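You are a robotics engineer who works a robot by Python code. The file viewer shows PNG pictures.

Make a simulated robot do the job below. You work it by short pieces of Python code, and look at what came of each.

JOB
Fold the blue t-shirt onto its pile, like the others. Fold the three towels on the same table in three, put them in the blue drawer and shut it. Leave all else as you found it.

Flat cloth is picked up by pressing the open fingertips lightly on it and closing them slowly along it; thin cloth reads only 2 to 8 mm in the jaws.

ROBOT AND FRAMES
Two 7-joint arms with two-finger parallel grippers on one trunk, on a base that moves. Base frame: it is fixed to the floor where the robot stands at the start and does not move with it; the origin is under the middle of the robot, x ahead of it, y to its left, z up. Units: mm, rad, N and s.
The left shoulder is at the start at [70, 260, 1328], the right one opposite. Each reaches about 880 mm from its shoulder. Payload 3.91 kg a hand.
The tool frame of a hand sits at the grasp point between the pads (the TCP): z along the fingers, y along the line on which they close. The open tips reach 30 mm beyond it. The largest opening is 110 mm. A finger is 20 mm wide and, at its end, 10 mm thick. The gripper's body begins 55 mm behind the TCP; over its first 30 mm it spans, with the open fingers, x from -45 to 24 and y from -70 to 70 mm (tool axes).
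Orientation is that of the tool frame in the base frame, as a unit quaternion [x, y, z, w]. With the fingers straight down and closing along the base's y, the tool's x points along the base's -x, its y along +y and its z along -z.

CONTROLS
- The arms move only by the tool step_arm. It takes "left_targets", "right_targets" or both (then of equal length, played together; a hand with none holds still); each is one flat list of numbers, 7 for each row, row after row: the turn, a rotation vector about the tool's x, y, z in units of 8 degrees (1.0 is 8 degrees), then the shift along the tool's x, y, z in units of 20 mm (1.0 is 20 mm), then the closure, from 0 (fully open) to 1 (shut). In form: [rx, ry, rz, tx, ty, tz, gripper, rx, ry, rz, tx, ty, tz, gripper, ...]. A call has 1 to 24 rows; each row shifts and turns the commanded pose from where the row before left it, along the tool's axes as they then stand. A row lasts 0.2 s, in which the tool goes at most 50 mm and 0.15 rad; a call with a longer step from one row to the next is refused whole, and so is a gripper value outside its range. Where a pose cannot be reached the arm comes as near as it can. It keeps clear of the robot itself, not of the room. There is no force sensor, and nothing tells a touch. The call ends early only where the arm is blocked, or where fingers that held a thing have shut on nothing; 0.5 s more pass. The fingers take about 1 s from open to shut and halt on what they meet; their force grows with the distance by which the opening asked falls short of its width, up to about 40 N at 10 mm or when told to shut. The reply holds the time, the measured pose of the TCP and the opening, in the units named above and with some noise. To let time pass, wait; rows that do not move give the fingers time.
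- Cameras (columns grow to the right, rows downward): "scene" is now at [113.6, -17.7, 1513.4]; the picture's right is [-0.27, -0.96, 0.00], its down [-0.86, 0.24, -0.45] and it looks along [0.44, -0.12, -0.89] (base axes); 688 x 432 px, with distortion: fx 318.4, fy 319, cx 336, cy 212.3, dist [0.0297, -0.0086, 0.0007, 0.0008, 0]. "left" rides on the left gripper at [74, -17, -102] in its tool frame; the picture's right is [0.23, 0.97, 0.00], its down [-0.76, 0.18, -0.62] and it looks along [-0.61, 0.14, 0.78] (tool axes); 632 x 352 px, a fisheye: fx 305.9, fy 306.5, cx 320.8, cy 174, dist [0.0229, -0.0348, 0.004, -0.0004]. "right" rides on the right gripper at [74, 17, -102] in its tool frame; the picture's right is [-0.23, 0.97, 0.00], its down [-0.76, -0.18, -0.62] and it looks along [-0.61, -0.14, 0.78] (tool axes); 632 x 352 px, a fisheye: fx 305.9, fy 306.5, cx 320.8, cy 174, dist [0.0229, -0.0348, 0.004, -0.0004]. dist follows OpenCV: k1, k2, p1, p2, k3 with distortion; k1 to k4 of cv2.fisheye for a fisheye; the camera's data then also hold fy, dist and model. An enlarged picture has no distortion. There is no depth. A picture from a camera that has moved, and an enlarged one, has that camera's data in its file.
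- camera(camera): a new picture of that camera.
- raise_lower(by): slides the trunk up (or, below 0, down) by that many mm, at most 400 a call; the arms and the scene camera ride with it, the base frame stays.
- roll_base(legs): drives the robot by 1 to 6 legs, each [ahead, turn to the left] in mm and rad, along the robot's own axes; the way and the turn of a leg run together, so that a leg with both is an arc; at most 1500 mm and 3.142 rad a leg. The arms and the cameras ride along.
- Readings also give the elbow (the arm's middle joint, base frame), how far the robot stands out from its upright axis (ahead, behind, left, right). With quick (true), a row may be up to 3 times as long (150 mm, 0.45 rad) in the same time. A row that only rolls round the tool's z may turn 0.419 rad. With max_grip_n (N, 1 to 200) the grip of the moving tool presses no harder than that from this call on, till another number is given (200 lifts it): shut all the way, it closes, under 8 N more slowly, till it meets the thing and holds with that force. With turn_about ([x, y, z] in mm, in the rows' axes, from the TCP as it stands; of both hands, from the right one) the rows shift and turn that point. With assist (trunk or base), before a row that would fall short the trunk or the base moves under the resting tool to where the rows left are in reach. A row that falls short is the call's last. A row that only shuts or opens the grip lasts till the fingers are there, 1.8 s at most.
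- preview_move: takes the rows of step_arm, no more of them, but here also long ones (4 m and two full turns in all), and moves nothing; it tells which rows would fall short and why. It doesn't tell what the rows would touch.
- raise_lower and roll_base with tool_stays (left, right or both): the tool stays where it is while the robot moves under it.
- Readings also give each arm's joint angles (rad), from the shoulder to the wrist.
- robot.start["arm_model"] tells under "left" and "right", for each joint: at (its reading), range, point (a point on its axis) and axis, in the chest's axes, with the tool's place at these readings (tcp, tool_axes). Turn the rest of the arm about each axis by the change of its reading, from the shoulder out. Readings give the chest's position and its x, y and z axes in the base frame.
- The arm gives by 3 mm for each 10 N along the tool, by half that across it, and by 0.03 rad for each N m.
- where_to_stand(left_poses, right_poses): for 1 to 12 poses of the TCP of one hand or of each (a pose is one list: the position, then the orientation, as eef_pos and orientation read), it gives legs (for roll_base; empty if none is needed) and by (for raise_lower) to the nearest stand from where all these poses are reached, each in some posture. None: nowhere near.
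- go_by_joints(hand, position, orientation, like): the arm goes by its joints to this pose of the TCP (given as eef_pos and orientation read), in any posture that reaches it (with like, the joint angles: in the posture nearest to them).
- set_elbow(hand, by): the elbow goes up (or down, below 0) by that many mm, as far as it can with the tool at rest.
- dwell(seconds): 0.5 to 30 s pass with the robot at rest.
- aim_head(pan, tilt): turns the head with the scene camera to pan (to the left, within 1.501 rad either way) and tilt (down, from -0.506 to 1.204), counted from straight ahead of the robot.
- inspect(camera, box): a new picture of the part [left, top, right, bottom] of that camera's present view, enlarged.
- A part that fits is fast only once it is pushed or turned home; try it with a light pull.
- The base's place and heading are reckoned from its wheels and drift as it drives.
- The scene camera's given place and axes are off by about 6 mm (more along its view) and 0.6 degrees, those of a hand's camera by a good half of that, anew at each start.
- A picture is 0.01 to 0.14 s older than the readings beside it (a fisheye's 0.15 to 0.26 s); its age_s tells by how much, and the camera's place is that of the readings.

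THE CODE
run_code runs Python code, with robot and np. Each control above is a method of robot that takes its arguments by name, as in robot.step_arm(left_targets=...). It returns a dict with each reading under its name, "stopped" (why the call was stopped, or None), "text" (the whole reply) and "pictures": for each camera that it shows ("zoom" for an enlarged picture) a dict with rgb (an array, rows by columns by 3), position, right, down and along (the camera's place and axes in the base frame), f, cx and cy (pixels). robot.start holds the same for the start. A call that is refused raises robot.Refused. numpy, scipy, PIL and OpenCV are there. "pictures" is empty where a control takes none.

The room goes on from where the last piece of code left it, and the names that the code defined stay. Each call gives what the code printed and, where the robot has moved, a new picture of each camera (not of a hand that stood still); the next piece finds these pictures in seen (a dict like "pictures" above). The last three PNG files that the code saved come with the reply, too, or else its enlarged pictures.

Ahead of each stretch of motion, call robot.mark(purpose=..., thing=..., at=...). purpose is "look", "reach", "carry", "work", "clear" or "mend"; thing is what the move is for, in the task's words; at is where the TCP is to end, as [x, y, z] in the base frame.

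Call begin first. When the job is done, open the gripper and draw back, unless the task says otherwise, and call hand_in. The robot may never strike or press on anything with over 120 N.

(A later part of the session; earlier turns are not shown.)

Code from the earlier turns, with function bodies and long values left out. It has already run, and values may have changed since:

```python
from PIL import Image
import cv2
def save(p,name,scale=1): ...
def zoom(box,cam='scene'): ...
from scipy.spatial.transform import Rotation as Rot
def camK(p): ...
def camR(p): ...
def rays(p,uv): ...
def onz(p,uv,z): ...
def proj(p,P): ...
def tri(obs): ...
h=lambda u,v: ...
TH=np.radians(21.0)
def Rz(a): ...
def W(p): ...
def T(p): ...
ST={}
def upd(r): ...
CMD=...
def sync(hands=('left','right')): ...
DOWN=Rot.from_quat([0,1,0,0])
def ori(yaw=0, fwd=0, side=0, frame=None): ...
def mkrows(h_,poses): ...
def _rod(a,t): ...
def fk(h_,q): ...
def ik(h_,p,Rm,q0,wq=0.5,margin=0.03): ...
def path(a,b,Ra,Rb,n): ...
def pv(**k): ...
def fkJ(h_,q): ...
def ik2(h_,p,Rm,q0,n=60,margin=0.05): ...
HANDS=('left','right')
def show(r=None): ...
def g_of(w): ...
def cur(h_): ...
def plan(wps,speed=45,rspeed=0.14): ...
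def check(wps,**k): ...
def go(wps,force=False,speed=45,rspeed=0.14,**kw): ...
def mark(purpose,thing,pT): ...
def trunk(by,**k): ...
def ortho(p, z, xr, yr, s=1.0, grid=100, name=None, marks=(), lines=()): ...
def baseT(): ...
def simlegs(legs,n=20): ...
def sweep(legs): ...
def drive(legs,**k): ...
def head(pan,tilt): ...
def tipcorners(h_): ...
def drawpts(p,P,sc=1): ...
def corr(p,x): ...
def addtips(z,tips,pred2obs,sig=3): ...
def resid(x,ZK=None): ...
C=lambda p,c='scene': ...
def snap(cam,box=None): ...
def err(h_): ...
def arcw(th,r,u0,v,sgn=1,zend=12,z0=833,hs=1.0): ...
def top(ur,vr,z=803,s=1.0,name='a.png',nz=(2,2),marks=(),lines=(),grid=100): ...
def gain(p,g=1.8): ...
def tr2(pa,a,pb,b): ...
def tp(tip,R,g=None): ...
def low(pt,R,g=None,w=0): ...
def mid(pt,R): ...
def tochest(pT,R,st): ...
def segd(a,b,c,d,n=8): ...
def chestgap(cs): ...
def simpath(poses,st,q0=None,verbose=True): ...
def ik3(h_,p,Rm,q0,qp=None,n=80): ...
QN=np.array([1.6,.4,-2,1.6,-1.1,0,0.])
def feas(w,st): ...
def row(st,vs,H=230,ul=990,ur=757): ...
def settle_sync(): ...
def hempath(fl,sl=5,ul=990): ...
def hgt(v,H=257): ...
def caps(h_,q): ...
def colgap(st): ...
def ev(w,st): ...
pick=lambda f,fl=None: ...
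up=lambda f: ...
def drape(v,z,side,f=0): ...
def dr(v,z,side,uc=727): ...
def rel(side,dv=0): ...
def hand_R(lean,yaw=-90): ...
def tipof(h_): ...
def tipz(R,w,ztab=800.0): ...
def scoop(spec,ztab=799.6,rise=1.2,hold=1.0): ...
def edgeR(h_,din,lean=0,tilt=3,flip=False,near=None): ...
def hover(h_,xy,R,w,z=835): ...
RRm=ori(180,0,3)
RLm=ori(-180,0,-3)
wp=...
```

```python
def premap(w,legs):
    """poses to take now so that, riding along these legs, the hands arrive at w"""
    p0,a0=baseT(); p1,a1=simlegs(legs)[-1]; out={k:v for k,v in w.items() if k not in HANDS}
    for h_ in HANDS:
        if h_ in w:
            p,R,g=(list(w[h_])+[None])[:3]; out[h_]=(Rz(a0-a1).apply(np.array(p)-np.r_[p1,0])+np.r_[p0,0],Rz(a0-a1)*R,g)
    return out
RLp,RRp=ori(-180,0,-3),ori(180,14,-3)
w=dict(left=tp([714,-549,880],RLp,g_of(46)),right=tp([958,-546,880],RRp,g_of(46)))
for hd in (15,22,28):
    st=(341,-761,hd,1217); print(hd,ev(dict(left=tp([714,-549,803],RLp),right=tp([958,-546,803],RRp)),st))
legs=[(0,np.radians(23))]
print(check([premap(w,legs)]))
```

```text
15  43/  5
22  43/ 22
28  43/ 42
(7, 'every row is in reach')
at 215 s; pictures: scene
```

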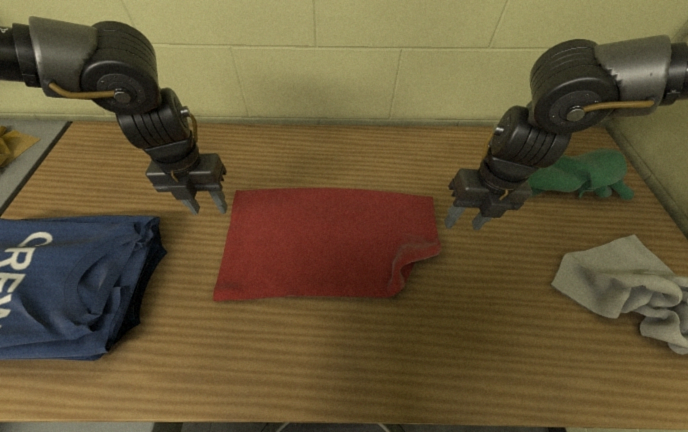

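```python
mark('reach','red towel (left corners)',[714,-549,834])
legs=[(0,np.radians(25))]
go([premap(w,legs)]); drive(legs); show()
go([dict(left=tp([714,-549,835],RLp),right=tp([958,-546,835],RRp),v=25)]); sync(); show()
zl=snap('left',[190,10,450,210]);_=ortho(zl,803,(660,770),(-610,-490),s=4,grid=10,name='a.png',marks=[(714,-526),(714,-572)])
zr=snap('right',[190,10,450,210]);_=ortho(zr,803,(900,1010),(-610,-490),s=4,grid=10,name='b.png',marks=[(958,-523),(958,-569)])
```

```text
left T [ 715.7 -550.3  908.3] err [0. 0. 0.] rot 0.000 w 44.2 elbow [ 634. -337. 1268.] q [ 1.7  0.1 -2.   1.9 -1.1  0.1 -0.2]
right T [ 951.9 -548.4  907.5] err [0. 0. 0.] rot 0.000 w 46.9 elbow [ 826. -749. 1243.] q [ 1.7 -0.1 -2.1  1.  -1.2  0.1  0. ]
base T [ 342. -760.] head 25.5 chest z 1217.0 t 218.3 stopped None
left T [ 713.8 -547.   864.9] err [0. 0. 0.] rot 0.000 w 44.2 elbow [ 637. -336. 1233.] q [ 1.6  0.1 -2.   1.9 -1.1 -0.  -0.3]
right T [ 949.8 -544.2  864.1] err [0. 0. 0.] rot 0.000 w 46.9 elbow [ 820. -739. 1210.] q [ 1.6 -0.1 -2.1  0.9 -1.2  0.1  0. ]
base T [ 342. -760.] head 25.5 chest z 1217.1 t 219.2 stopped None
at 219 s; pictures: scene, right, left, a.png, b.png
```

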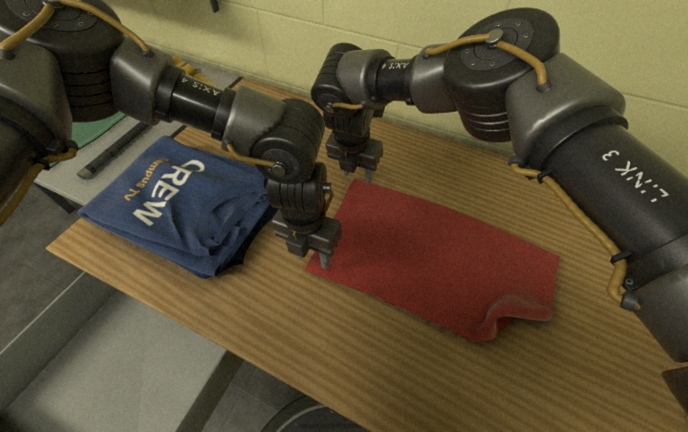

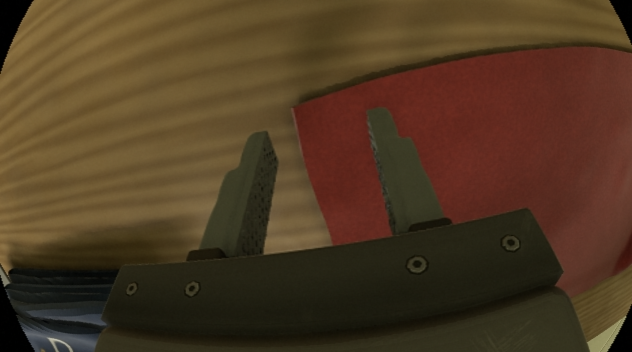

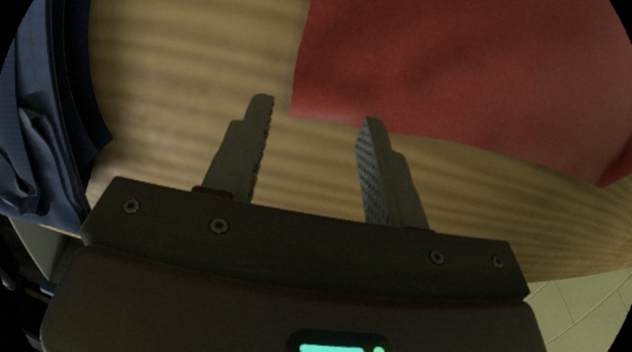

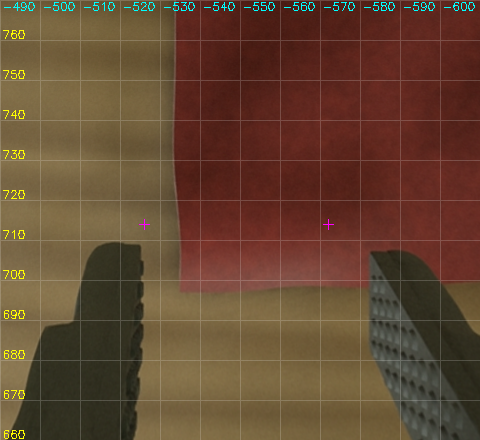

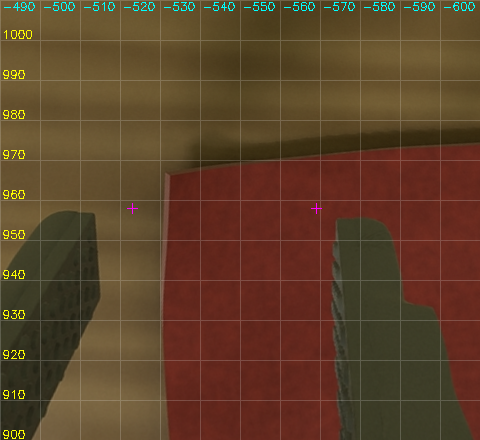

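```python
mark('work','red towel (hang it out by two corners)',[985,-640,1280])
scoop(dict(left=([712,-552],RLp,46,(0,-1)),right=([955,-549],RRp,46,(0,-1)))); show()
def pair(c,z,ang,half,lean=0,yl=-180,yr=180,g=None):
    """hands about centre c; ang = direction from right hand to left hand (deg from +u); lean forward along heading"""
    d=np.array([np.cos(np.radians(ang)),np.sin(np.radians(ang))]); c=np.array(c,float); rot=ang-180
    f=lambda y: Rz(TH+np.radians(ang-90))*Rot.from_rotvec(np.radians([0,-lean,0]))*Rz(-np.radians(ang-90))*Rz(np.radians(y+rot))*DOWN
    return dict(left=tp([*(c+half*d),z],f(yl),g),right=tp([*(c-half*d),z],f(yr),g))
wp=[dict(**pair((833,-575),835,180,120),n=2),dict(**pair((860,-590),960,165,120,5),v=35),dict(**pair((900,-590),1090,145,120,10),v=35)]
print(check(wp)); go(wp); show()
```

```text
left T [ 711.9 -570.1  833.4] err [-0.1  0.8  1. ] rot 0.007 w 7.8 elbow [ 647. -359. 1205.] q [ 1.6  0.  -2.   1.8 -1.1 -0.1 -0.2]
right T [ 947.7 -568.2  835.5] err [-0.  -0.2  1.6] rot 0.004 w 4.8 elbow [ 834. -760. 1195.] q [ 1.6 -0.1 -2.1  1.  -1.1  0.   0. ]
base T [ 342. -760.] head 25.5 chest z 1217.0 t 221.9 stopped None
(11, 'every row is in reach')
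left T [ 798.8 -526.5 1120.1] err [ 0.1 -1.1  0.6] rot 0.004 w 4.1 elbow [ 589. -410. 1438.] q [ 2.2 -0.1 -2.   1.6 -1.2  0.5 -1. ]
right T [ 995.9 -663.1 1119.9] err [0.6 0.  0.4] rot 0.002 w 4.8 elbow [ 853. -915. 1385.] q [ 2.1  0.3 -2.   1.4 -1.3  0.5  0.5]
base T [ 342. -760.] head 25.5 chest z 1216.3 t 224.6 stopped None
at 225 s; pictures: scene, right, left
```

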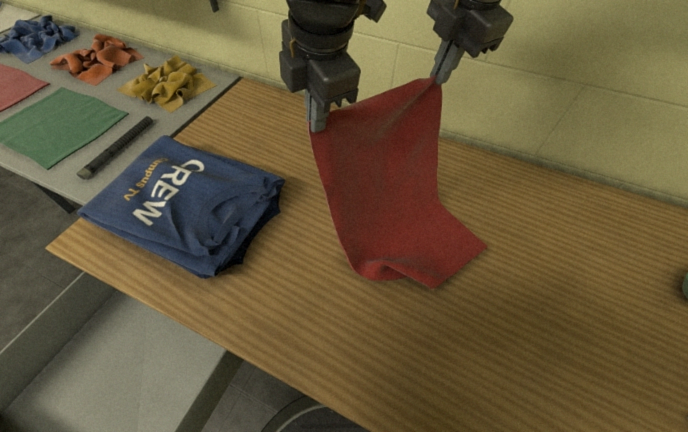

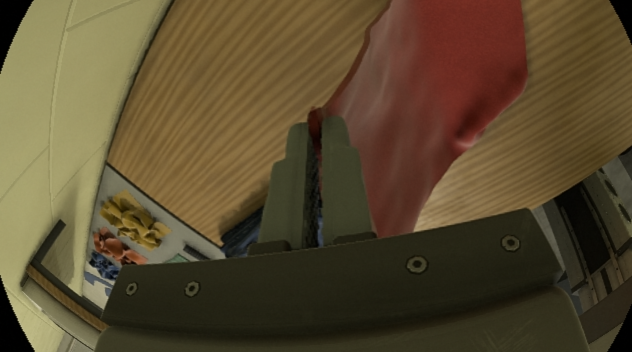

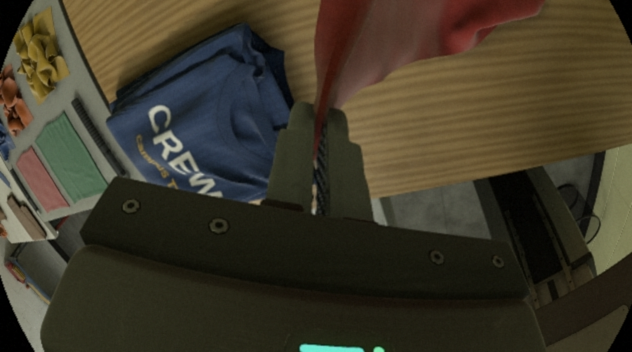

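```python
trunk(120); drive([(0,-np.radians(25.5))]); show()
wp=[dict(**pair((1000,-760),1262,90,120,30),v=30)]
print(check(wp)); go(wp); show()
```

```text
left T [ 855.7 -746.1 1239.6] err [0. 0. 0.] rot 0.000 w 4.1 elbow [ 716. -550. 1558.] q [ 2.2 -0.1 -2.   1.6 -1.2  0.5 -1. ]
right T [ 976.1 -953.2 1239.3] err [0. 0. 0.] rot 0.000 w 4.8 elbow [  739. -1119.  1505.] q [ 2.1  0.3 -2.   1.4 -1.2  0.5  0.5]
base T [ 341. -759.] head -0.3 chest z 1337.1 t 231.0 stopped None
(6, 'every row is in reach')
left T [ 985.3 -637.  1287.5] err [ 0.3  3.  -0.5] rot 0.006 w 4.1 elbow [ 706. -457. 1573.] q [ 2.3  0.2 -2.2  1.6 -1.   0.2 -1.7]
right T [ 985.2 -878.1 1288. ] err [0.2 1.9 0. ] rot 0.003 w 4.4 elbow [  731. -1080.  1536.] q [ 2.2  0.2 -1.9  1.5 -1.2  0.1  1.3]
base T [ 341. -759.] head -0.3 chest z 1337.4 t 234.6 stopped None
at 235 s; pictures: scene, right, left
```

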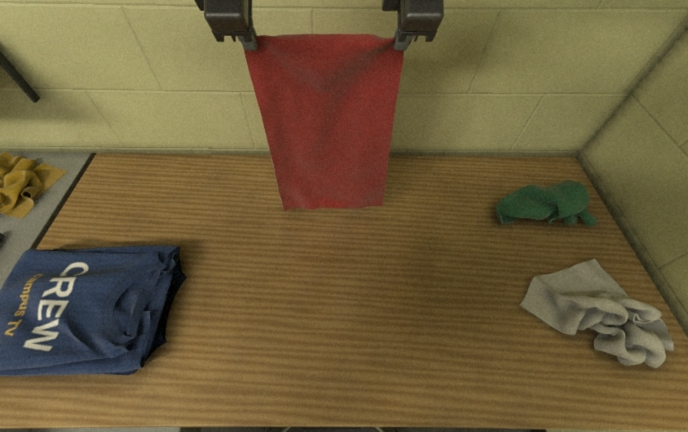

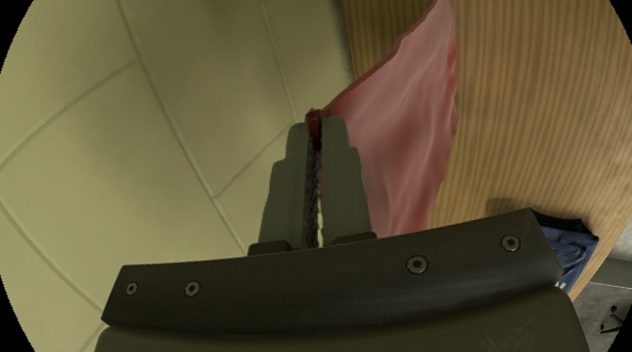

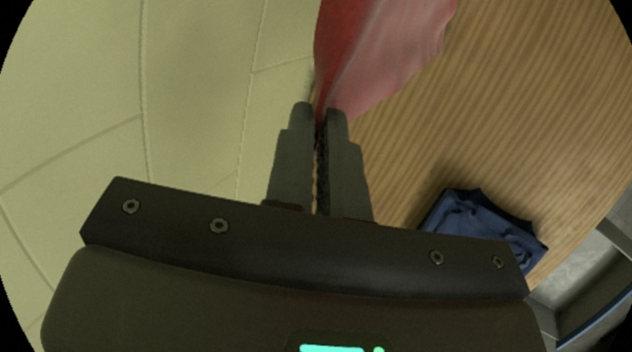

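```python
mark('work','red towel (lay it out and fold the near third)',[810,-760,850])
wp=[dict(**pair((1060,-760),803+455,90,120,36),v=30),dict(**pair((1035,-760),803+422,90,120,34),v=22),dict(**pair((985,-760),803+392,90,120,30),v=22),dict(**pair((840,-760),803+262,90,120,18),v=32),dict(**pair((685,-760),803+112,90,120,0),v=32)]
print(check(wp)); go(wp); show()
ps,_=top((600,1150),(-1000,-520),s=1.4,grid=50)
```

```text
(20, 'every row is in reach')
left T [ 685.5 -639.3  944.9] err [ 0.5  0.7 -0.1] rot 0.002 w 4.1 elbow [ 790. -470. 1337.] q [ 1.6  0.1 -2.2  2.2 -1.  -0.3 -1.2]
right T [ 686.2 -879.3  944.2] err [ 1.2  0.7 -0.8] rot 0.003 w 4.4 elbow [  789. -1065.  1309.] q [ 1.6  0.2 -2.1  2.2 -1.1 -0.3  1.9]
base T [ 341. -759.] head -0.3 chest z 1333.9 t 241.8 stopped None
at 242 s; pictures: scene, right, left, a.png
```

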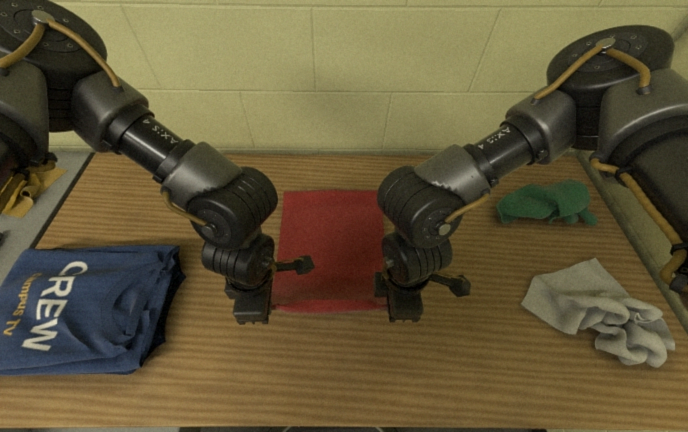

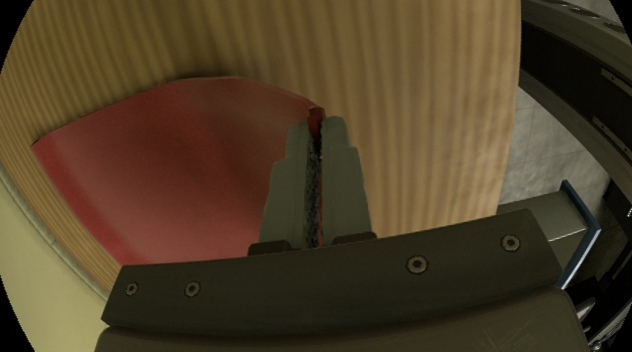

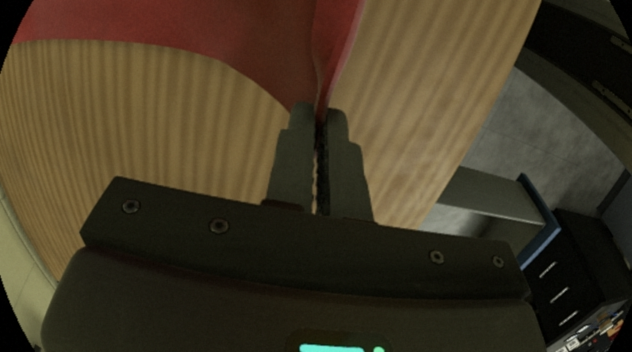

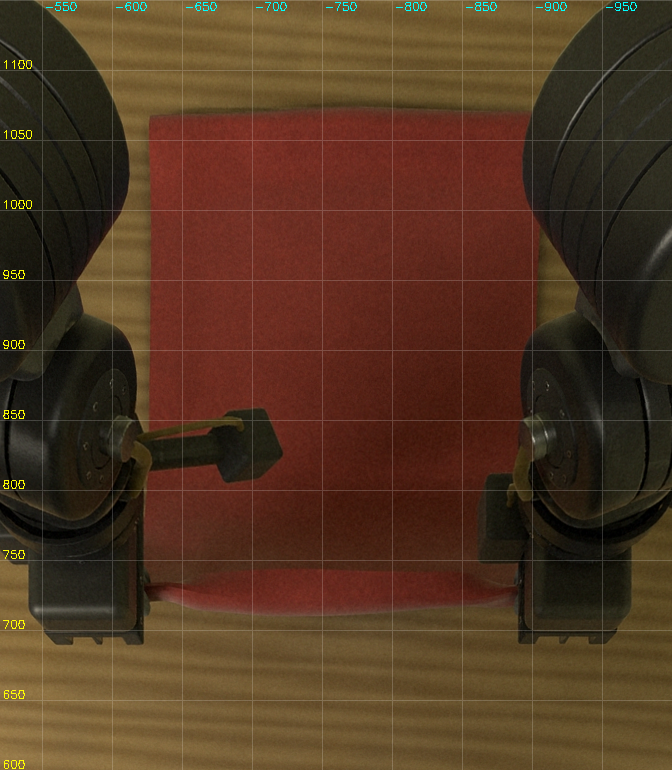

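```python
wp=[dict(**pair((625,-760),803+100,90,121,0),v=25)]
print(check(wp)); go(wp)
p=snap('scene',[250,160,430,290]); raw=ortho(p,803,(850,1150),(-800,-720),s=1,grid=0)
def redmask(im): a=im.astype(float); return (a[...,0]>1.7*a[...,1])
e=1150-np.median(redmask(raw).argmax(0)); print('far edge',e)
ue=e-160-10-38
wp=[dict(**pair((ue-112,-760),803+104,90,122,-4),v=28),dict(**pair((ue-55,-760),803+66,90,122,-10),v=28),dict(**pair((ue,-760),803+16,90,122,-18),v=25)]
print(check(wp)); go(wp); show()
ps,_=top((600,1150),(-1000,-520),s=1.4,grid=50)
```

```text
(3, 'every row is in reach')
far edge 1032.0
(11, 'every row is in reach')
left T [ 833.4 -636.9  847. ] err [ 0.2  1.1 -0.5] rot 0.003 w 4.1 elbow [ 780. -498. 1248.] q [ 1.4  0.1 -2.2  1.1 -1.   0.4 -2. ]
right T [ 833.8 -881.   846.7] err [ 0.6  1.  -0.8] rot 0.003 w 4.4 elbow [  780. -1021.  1244.] q [ 1.4  0.1 -2.2  1.1 -1.   0.3  1.1]
base T [ 341. -759.] head -0.3 chest z 1337.9 t 245.8 stopped None
at 246 s; pictures: scene, right, left, a.png
```

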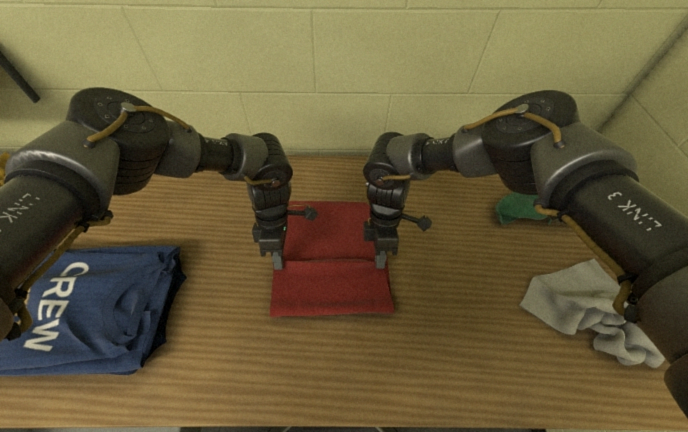

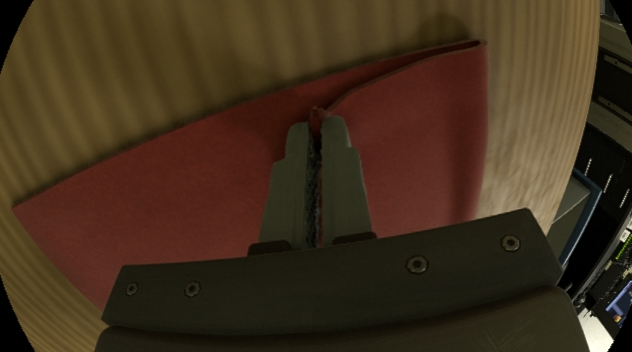

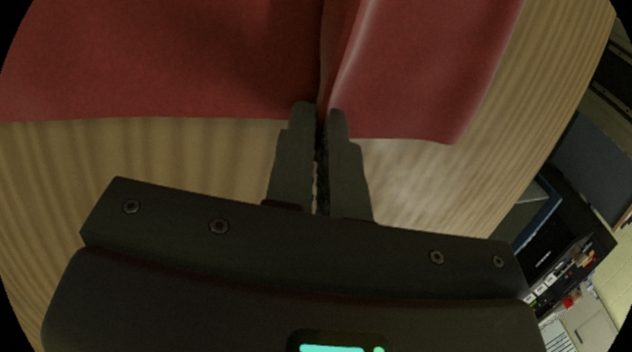

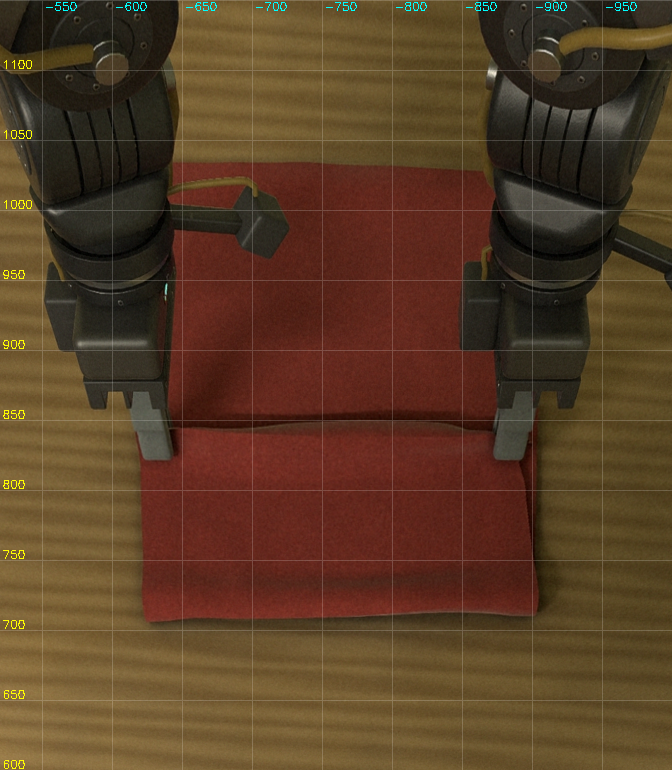

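```python
mark('reach','red towel (far corners)',[1015,-640,834])
wp=[dict(**pair((ue+20,-760),803+16,90,122,-18,g=g_of(36)),n=2),dict(**pair((ue+40,-760),803+30,90,122,-14,g=g_of(36)),n=1),dict(**pair((ue+80,-760),803+65,90,125,-6,g=g_of(46)),n=2),dict(**pair((1000,-760),803+60,90,125,0,g=g_of(46)))]
print(check(wp)); go(wp); show()
ps,_=top((650,1100),(-980,-540),s=1.8,grid=50)
```

```text
(8, 'every row is in reach')
left T [ 999.9 -633.6  893.7] err [-0.1  1.4  0.7] rot 0.004 w 45.9 elbow [ 771. -578. 1243.] q [ 1.4 -0.1 -2.4  0.5 -1.   0.6 -2.3]
right T [1001.1 -883.5  894. ] err [1.1 1.5 1. ] rot 0.003 w 46.6 elbow [ 769. -938. 1240.] q [ 1.4 -0.2 -2.4  0.4 -1.   0.6  0.9]
base T [ 341. -759.] head -0.3 chest z 1338.1 t 248.2 stopped None
at 248 s; pictures: scene, right, left, a.png
```

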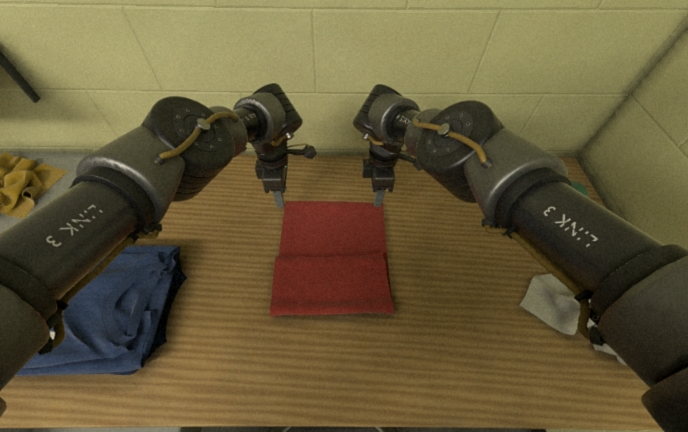

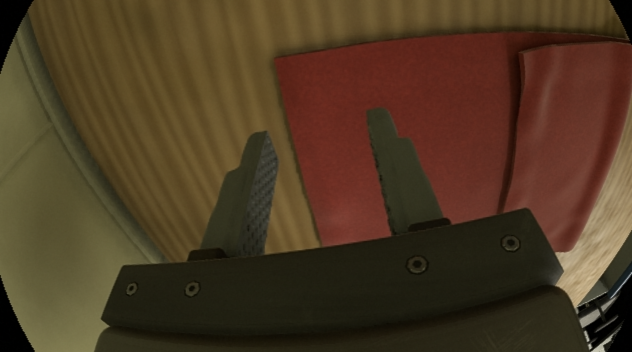

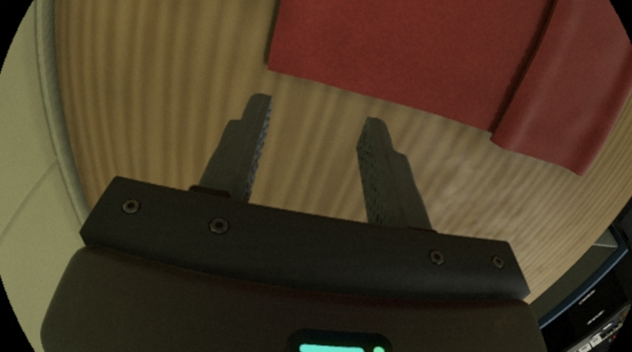

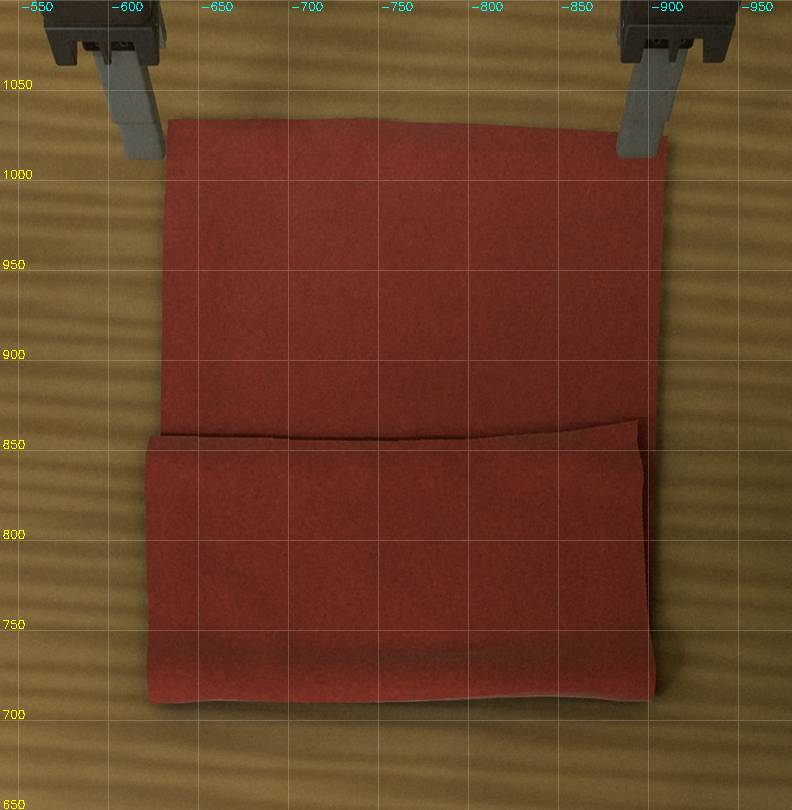

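```python
for cz in (1338,1250,1200,1150):
    print(cz,feas(dict(left=tp([1015,-649,803],ori(90,-2,0)),right=tp([1008,-895,803],ori(90,-2,0))),(341,-759,0,cz))[:3])
trunk(-140,tool_stays='both'); show()
RF=ori(90,-2,0)
print(check([dict(left=tp([1015,-649,802],RF),right=tp([1008,-895,802],RF),v=12)]))
```

```text
1338 (np.float64(42.1748687827443), np.float64(79.03505826535367), np.float64(31.341405095662424))
1250 (np.float64(14.921840383001744), np.float64(75.14986999145393), np.float64(20.54766703202698))
1200 (np.float64(1.2556448868250398), np.float64(74.79251802692873), np.float64(26.162566338331885))
1150 (np.float64(0.5084690241753708), np.float64(74.57107753535367), np.float64(30.94197749342169))
left T [1000.1 -633.7  893.3] err [0. 0. 0.] rot 0.000 w 45.9 elbow [ 791. -524. 1215.] q [ 1.7  0.  -2.1  0.8 -1.2  0.4 -2.3]
right T [1001.  -884.2  893.9] err [0. 0. 0.] rot 0.000 w 46.6 elbow [ 790. -993. 1215.] q [ 1.7 -0.  -2.1  0.8 -1.2  0.4  0.9]
base T [ 341. -759.] head -0.3 chest z 1197.7 t 250.9 stopped None
(6, 'every row is in reach')
at 251 s; pictures: scene
```

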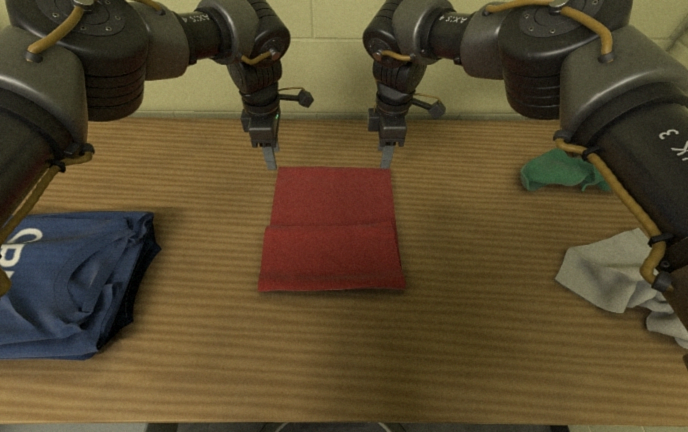

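```python
mark('work','red towel (fold the far third)',[752,-640,850])
scoop(dict(left=([1015,-649],RF,46,(-1,0)),right=([1007,-894],RF,46,(-1,0)))); show()
wp=[dict(**pair((960,-770),803+45,91,122,0),v=25),dict(**pair((872,-767),803+118,90.5,122,4),v=28),dict(**pair((805,-764),803+78,90,122,10),v=28),dict(**pair((750,-763),803+22,90,122,14),v=25)]
print(check(wp)); go(wp); show()
ps,_=top((650,1100),(-980,-540),s=1.8,grid=50)
```

```text
left T [ 996.2 -649.   833.5] err [ 0.6 -0.   1.6] rot 0.010 w 7.5 elbow [ 786. -562. 1165.] q [ 1.5 -0.1 -2.2  0.6 -1.2  0.5 -2.3]
right T [ 988.2 -893.3  833.6] err [0.7 0.7 1.7] rot 0.006 w 6.8 elbow [ 790. -996. 1174.] q [ 1.6  0.  -2.1  0.8 -1.2  0.4  0.9]
base T [ 341. -759.] head -0.3 chest z 1197.8 t 254.0 stopped None
(15, 'every row is in reach')
left T [ 742.6 -641.2  853.4] err [-0.1 -0.2 -0.7] rot 0.006 w 4.1 elbow [ 789. -464. 1221.] q [ 1.7  0.2 -2.1  2.2 -1.2 -0.4 -1.1]
right T [ 742.5 -883.6  852.5] err [-0.3  1.4 -1.6] rot 0.005 w 5.8 elbow [  790. -1063.  1214.] q [ 1.6  0.2 -2.1  2.2 -1.2 -0.5  2. ]
base T [ 341. -759.] head -0.3 chest z 1198.4 t 257.4 stopped None
at 258 s; pictures: scene, right, left, a.png
```

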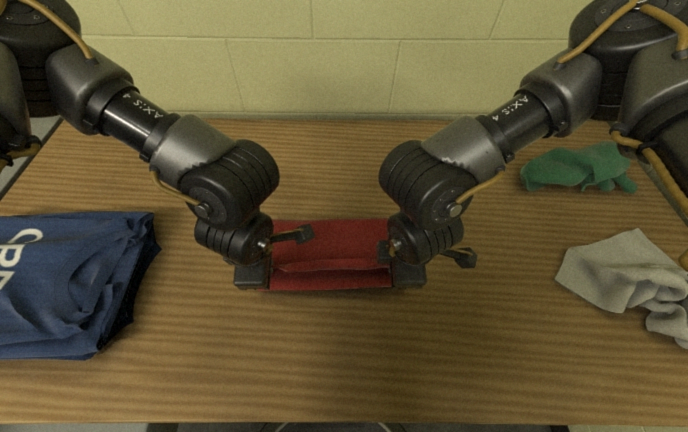

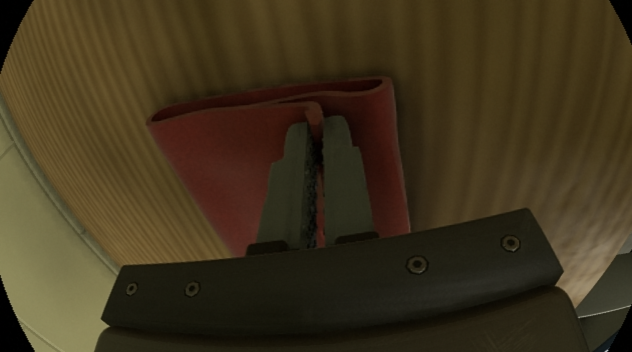

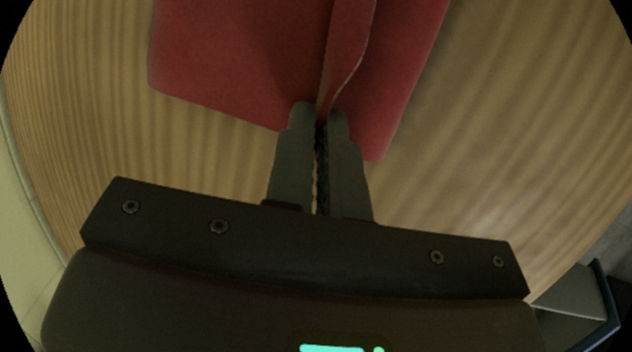

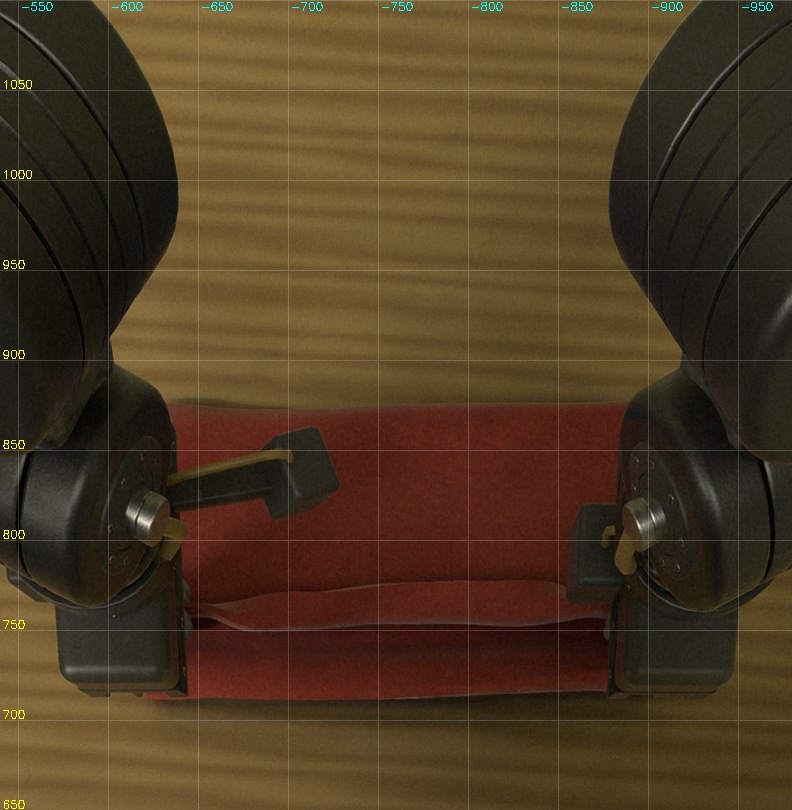

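```python
wp=[dict(**pair((745,-763),803+19,90,122,14),n=1),dict(**pair((722,-763),803+19,90,122,14,g=g_of(36)),n=3),dict(**pair((702,-763),803+24,90,122,10,g=g_of(36)),n=1),dict(**pair((700,-763),803+62,90,135,5,g=g_of(56)),n=2)]
print(check(wp)); go(wp); show()
ps,_=top((650,950),(-980,-540),s=2,grid=50,z=808,nz=(1,2))
save(gain(snap('right',[100,0,450,210]),1.8),'b.png')
```

```text
(7, 'every row is in reach')
left T [ 697.1 -628.1  894.3] err [-0.3 -0.1 -0.6] rot 0.002 w 56.1 elbow [ 781. -448. 1260.] q [ 1.8  0.2 -2.   2.4 -1.2 -0.2 -1. ]
right T [ 697.2 -896.7  894.1] err [-0.2  1.3 -0.8] rot 0.004 w 56.1 elbow [  782. -1079.  1259.] q [ 1.8  0.2 -2.   2.4 -1.2 -0.2  2.1]
base T [ 341. -759.] head -0.3 chest z 1194.0 t 259.5 stopped None
at 259 s; pictures: scene, right, left, a.png, b.png
```

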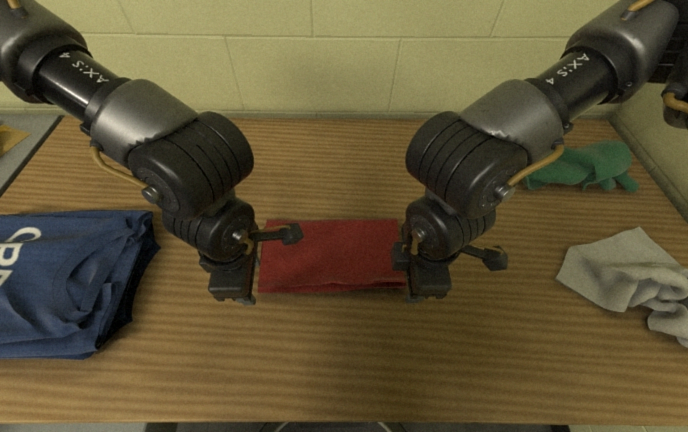

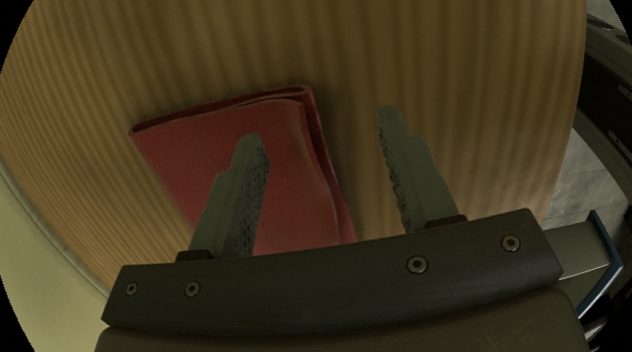

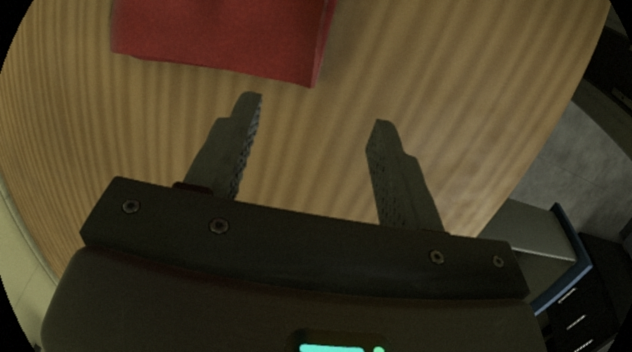

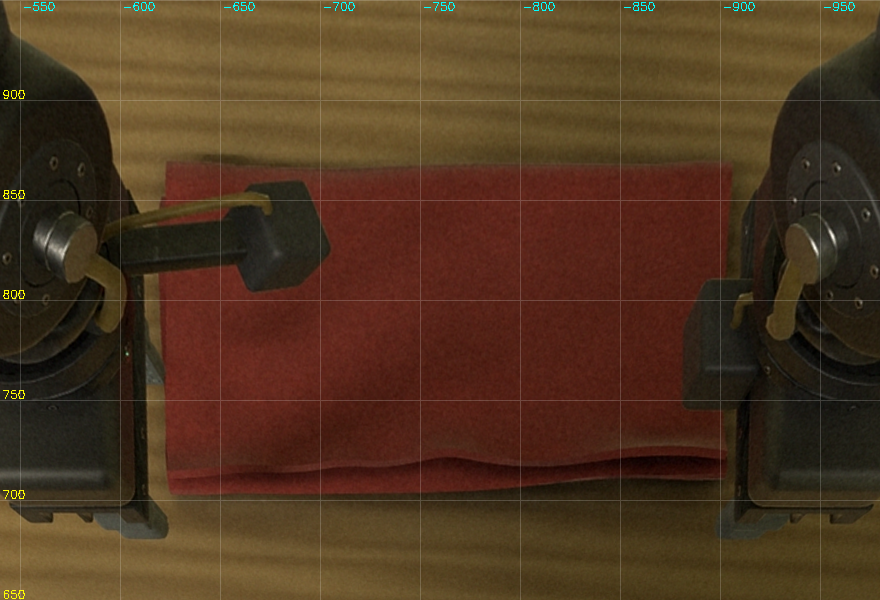

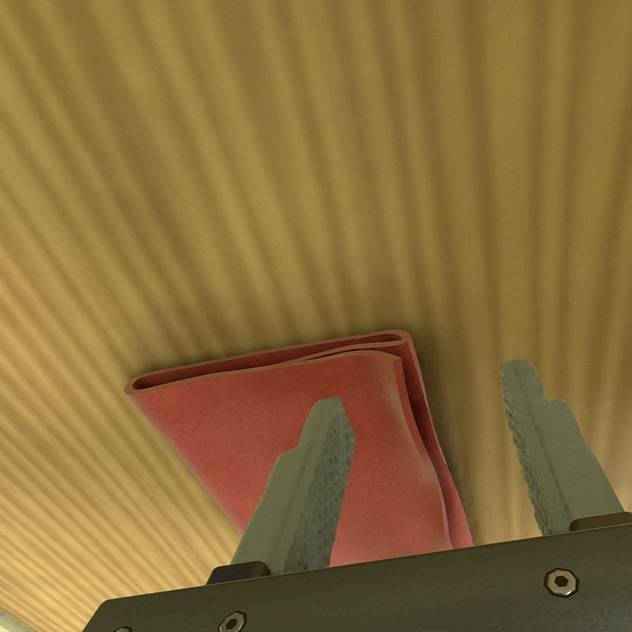

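```python
def dpose(u,z,lean=0,sl=0,sr=0,vc=-265,half=122,g=None,yl=90,yr=90):
    return dict(left=tp([u,vc+half,z],ori(yl,lean,sl),g),right=tp([u,vc-half,z],ori(yr,lean,sr),g))
for st in [(341,-759,hd,cz) for cz in (1195,1120) for hd in (72,80,88,96)]:
    print(st,round(colgap(st))+7,[ev(dpose(*a),st) for a in ((440,1000,0,15,0),(440,790,10,15,0),(380,735,12,15,0),(320,682,14,15,0),(285,690,10,15,0),(320,682,14,8,0))])
```

```text
(341, -759, 72, 1195) 86 ['   .   ', '   .   ', '   .   ', '   .   ', '   .   ', '   .   ']
(341, -759, 80, 1195) 74 ['   .   ', '   .   ', '   .   ', '   .   ', '   .   ', '   .   ']
(341, -759, 88, 1195) 63 ['   .   ', '   .   ', '   .   ', '   .   ', '   .   ', '   .   ']
(341, -759, 96, 1195) 55 ['   .   ', '   .   ', '   .   ', '   .   ', '   .   ', '   .   ']
(341, -759, 72, 1120) 86 ['   .   ', '   .   ', '   .   ', '   .   ', '   .   ', '   .   ']
(341, -759, 80, 1120) 74 ['   .   ', '   .   ', '   .   ', '   .   ', '   .   ', '   .   ']
(341, -759, 88, 1120) 63 ['   .   ', '   .   ', '   .   ', '   .   ', '   .   ', '   .   ']
(341, -759, 96, 1120) 55 ['   .   ', '   .   ', '   .   ', '   .   ', '   .   ', '   .   ']
at 259 s; pictures: none, as the robot has not moved
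```

```python
def feas(w,st,seeds=None):
    q={};E=0
    for h_ in HANDS:
        p,Rm=tochest(w[h_][0],w[h_][1],st); q0=QN.copy()
        if seeds: q0[6]=seeds[h_]
        q[h_],e=ik3(h_,p,Rm,q0); E=max(E,e)
    cl,cr=caps('left',q['left']),caps('right',q['right'])
    gap=min(segd(a,b,c,d,6)-r1-r2 for a,b,r1 in cl for c,d,r2 in cr); cg=min(chestgap(cl),chestgap(cr))
    return E,gap,cg,q
def ev(w,st,seeds=None):
    E,gap,cg,q=feas(w,st,seeds); return ('%3d/%3d'%(gap,cg) if E<2 else '   .%3d'%E)
for st in [(341,-759,hd,cz) for cz in (1195,1120) for hd in (72,80,88,96)]:
    print(st,round(colgap(st))+7,[ev(dpose(*a,yl=90,yr=-90),st,dict(left=-2,right=0)) for a in ((440,1000,0,15,0),(440,790,10,15,0),(380,735,12,15,0),(320,682,14,15,0),(285,690,10,15,0),(320,682,14,8,0))])
print(feas(dpose(320,682,14,15,0,yl=90,yr=-90),(341,-759,88,1150),dict(left=-2,right=0)))
```

```text
(341, -759, 72, 1195) 86 [' 16/ 34', ' 16/ 20', '   . 22', '   . 65', '   . 71', '   . 65']
(341, -759, 80, 1195) 74 [' 16/ 17', ' 16/ 32', '   . 28', '   . 63', '   . 63', '   . 71']
(341, -759, 88, 1195) 63 ['   . 15', '   . 13', '   . 39', '   . 73', '   . 74', '   . 81']
(341, -759, 96, 1195) 55 ['   . 62', '   . 60', '   . 55', '   . 87', '   . 88', '   . 95']
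(341, -759, 72, 1120) 86 [' 16/ 33', ' 16/ 20', '   . 22', '   . 70', '   . 77', '   . 70']
(341, -759, 80, 1120) 74 [' 16/ 11', ' 16/ 34', '   . 10', '   . 44', '   . 46', '   . 52']
(341, -759, 88, 1120) 63 ['   . 16', ' 16/ 14', '   . 18', '   . 51', '   . 54', '   . 59']
(341, -759, 96, 1120) 55 ['   . 60', '   . 44', '   . 29', '   . 61', '   . 64', '   . 69']
(np.float64(59.860779409398326), np.float64(5.754053663182667), np.float64(11.758163827840008), {'left': array([ 1.7, -0.1, -2.5,  1.4, -0.5, -0.1, -2.9]), 'right': array([ 1.4, -0.3, -2. ,  1.4, -1.4, -0.1,  0.2])})
at 259 s; pictures: none, as the robot has not moved
```

```python
def wire(p,h_,boxes,sc=1.5):
    im=cv2.resize(gain(p,2.2),None,fx=sc,fy=sc); o=np.array(ST[h_+'_eef_pos']);R=Rot.from_quat(ST[h_+'_orientation'])
    for (lo,hi),col in boxes:
        c=np.array([[x,y,z] for x in(lo[0],hi[0]) for y in(lo[1],hi[1]) for z in(lo[2],hi[2])]); uv=(proj(p,o+R.apply(c))*sc).astype(int)
        for i in range(8):
            for j in range(i):
                if bin(i^j).count('1')==1: cv2.line(im,tuple(map(int,uv[i])),tuple(map(int,uv[j])),col,1)
    return im
BX=[(((-24,-70,-100),(24,70,-55)),(255,0,255)),(((-60,-20,-115),(-24,20,-75)),(0,255,0)),(((62,2,-120),(95,32,-90)),(0,255,255))]
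p=snap('scene',[380,190,540,310]); Image.fromarray(wire(p,'right',BX)).save('a.png')
p=snap('scene',[170,190,330,310]); Image.fromarray(wire(p,'left',BX[:2]+[(((62,-32,-120),(95,-2,-90)),(0,255,255))])).save('b.png')
```

```text
at 259 s; pictures: a.png, b.png
```

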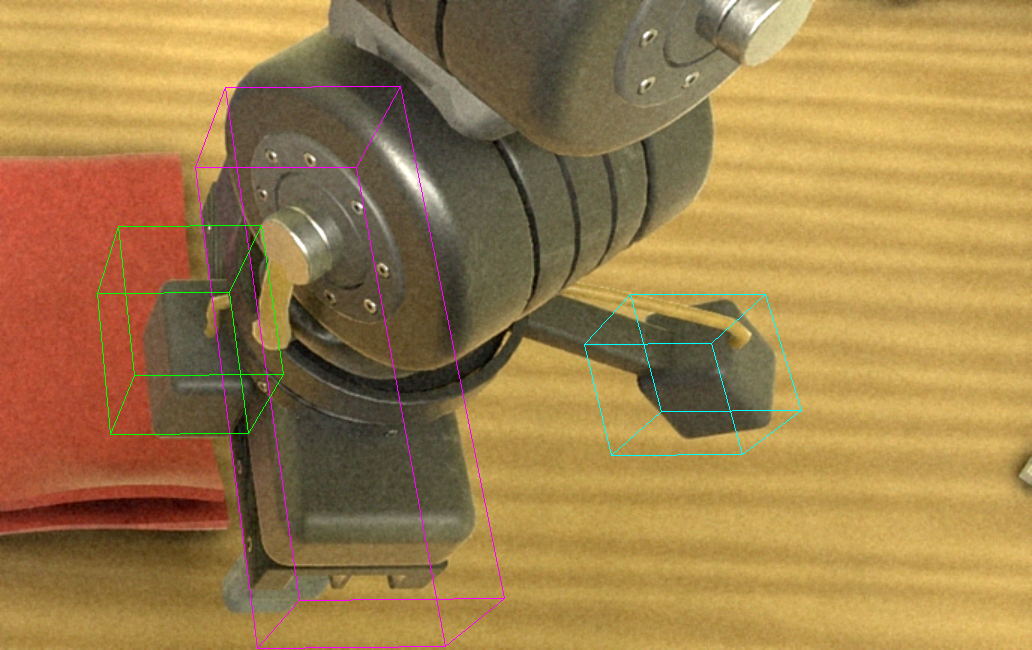

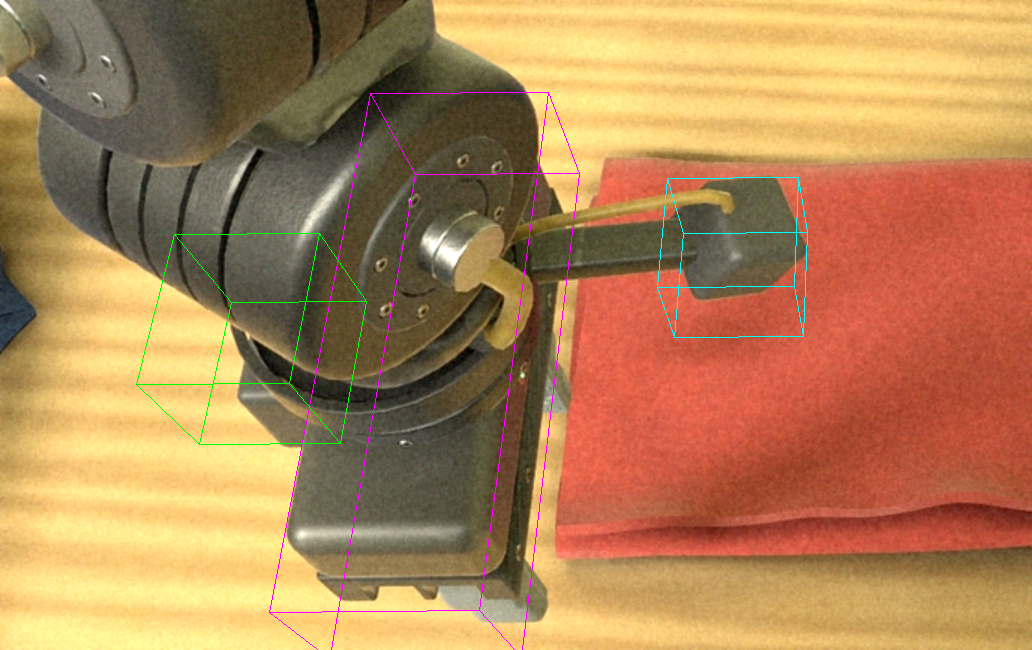

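```python
mark('reach','red towel (folded, near edge)',[728,-658,836])
def roll(spec,g=None):
    """pure roll about the tool's z by the given degrees, in few rows"""
    n=int(np.ceil(max(abs(np.radians(a)) for a in spec.values())/0.40)); out={}
    for h_,a in spec.items():
        c=CMD[h_]; out[h_]=[(c['p'],c['R']*Rot.from_rotvec([0,0,np.radians(a)*t]),c['g']) for t in np.arange(1,n+1)/n]
    t=pv(**{h_+'_targets':mkrows(h_,out[h_]) for h_ in out})
    if 'short' in t: raise RuntimeError(t)
    r=upd(robot.step_arm(**{h_+'_targets':mkrows(h_,out[h_]) for h_ in out}))
    for h_ in out: CMD[h_]['p'],CMD[h_]['R'],CMD[h_]['g']=out[h_][-1]
    return r
RN=ori(-90,6,0)
wp=[dict(left=tp([720,-640,865],ori(180,5,0)),right=tp([722,-890,865],ori(180,5,0))),dict(left=tp([724,-658,840],RN,g_of(56)),right=tp([731,-868,840],RN,g_of(56)))]
print(check(wp)); go(wp); show()
zl=snap('left',[190,10,450,210]);_=ortho(zl,805,(670,790),(-720,-600),s=4,grid=10,name='a.png',marks=[(696,-658),(752,-658)])
zr=snap('right',[190,10,450,210]);_=ortho(zr,805,(670,790),(-930,-810),s=4,grid=10,name='b.png',marks=[(703,-868),(759,-868)])
```

```text
(24, 'every row is in reach')
left T [ 720.5 -658.8  869.2] err [-0.4 -0.8 -0.6] rot 0.005 w 56.1 elbow [ 788. -473. 1239.] q [ 1.7  0.1 -2.   2.2 -1.2 -0.3  2. ]
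right T [ 727.5 -867.4  868.2] err [-0.4  0.6 -1.6] rot 0.008 w 56.1 elbow [  789. -1057.  1236.] q [ 1.7  0.2 -2.   2.2 -1.2 -0.3 -1.1]
base T [ 341. -759.] head -0.3 chest z 1198.2 t 264.7 stopped None
at 265 s; pictures: scene, right, left, a.png, b.png
```

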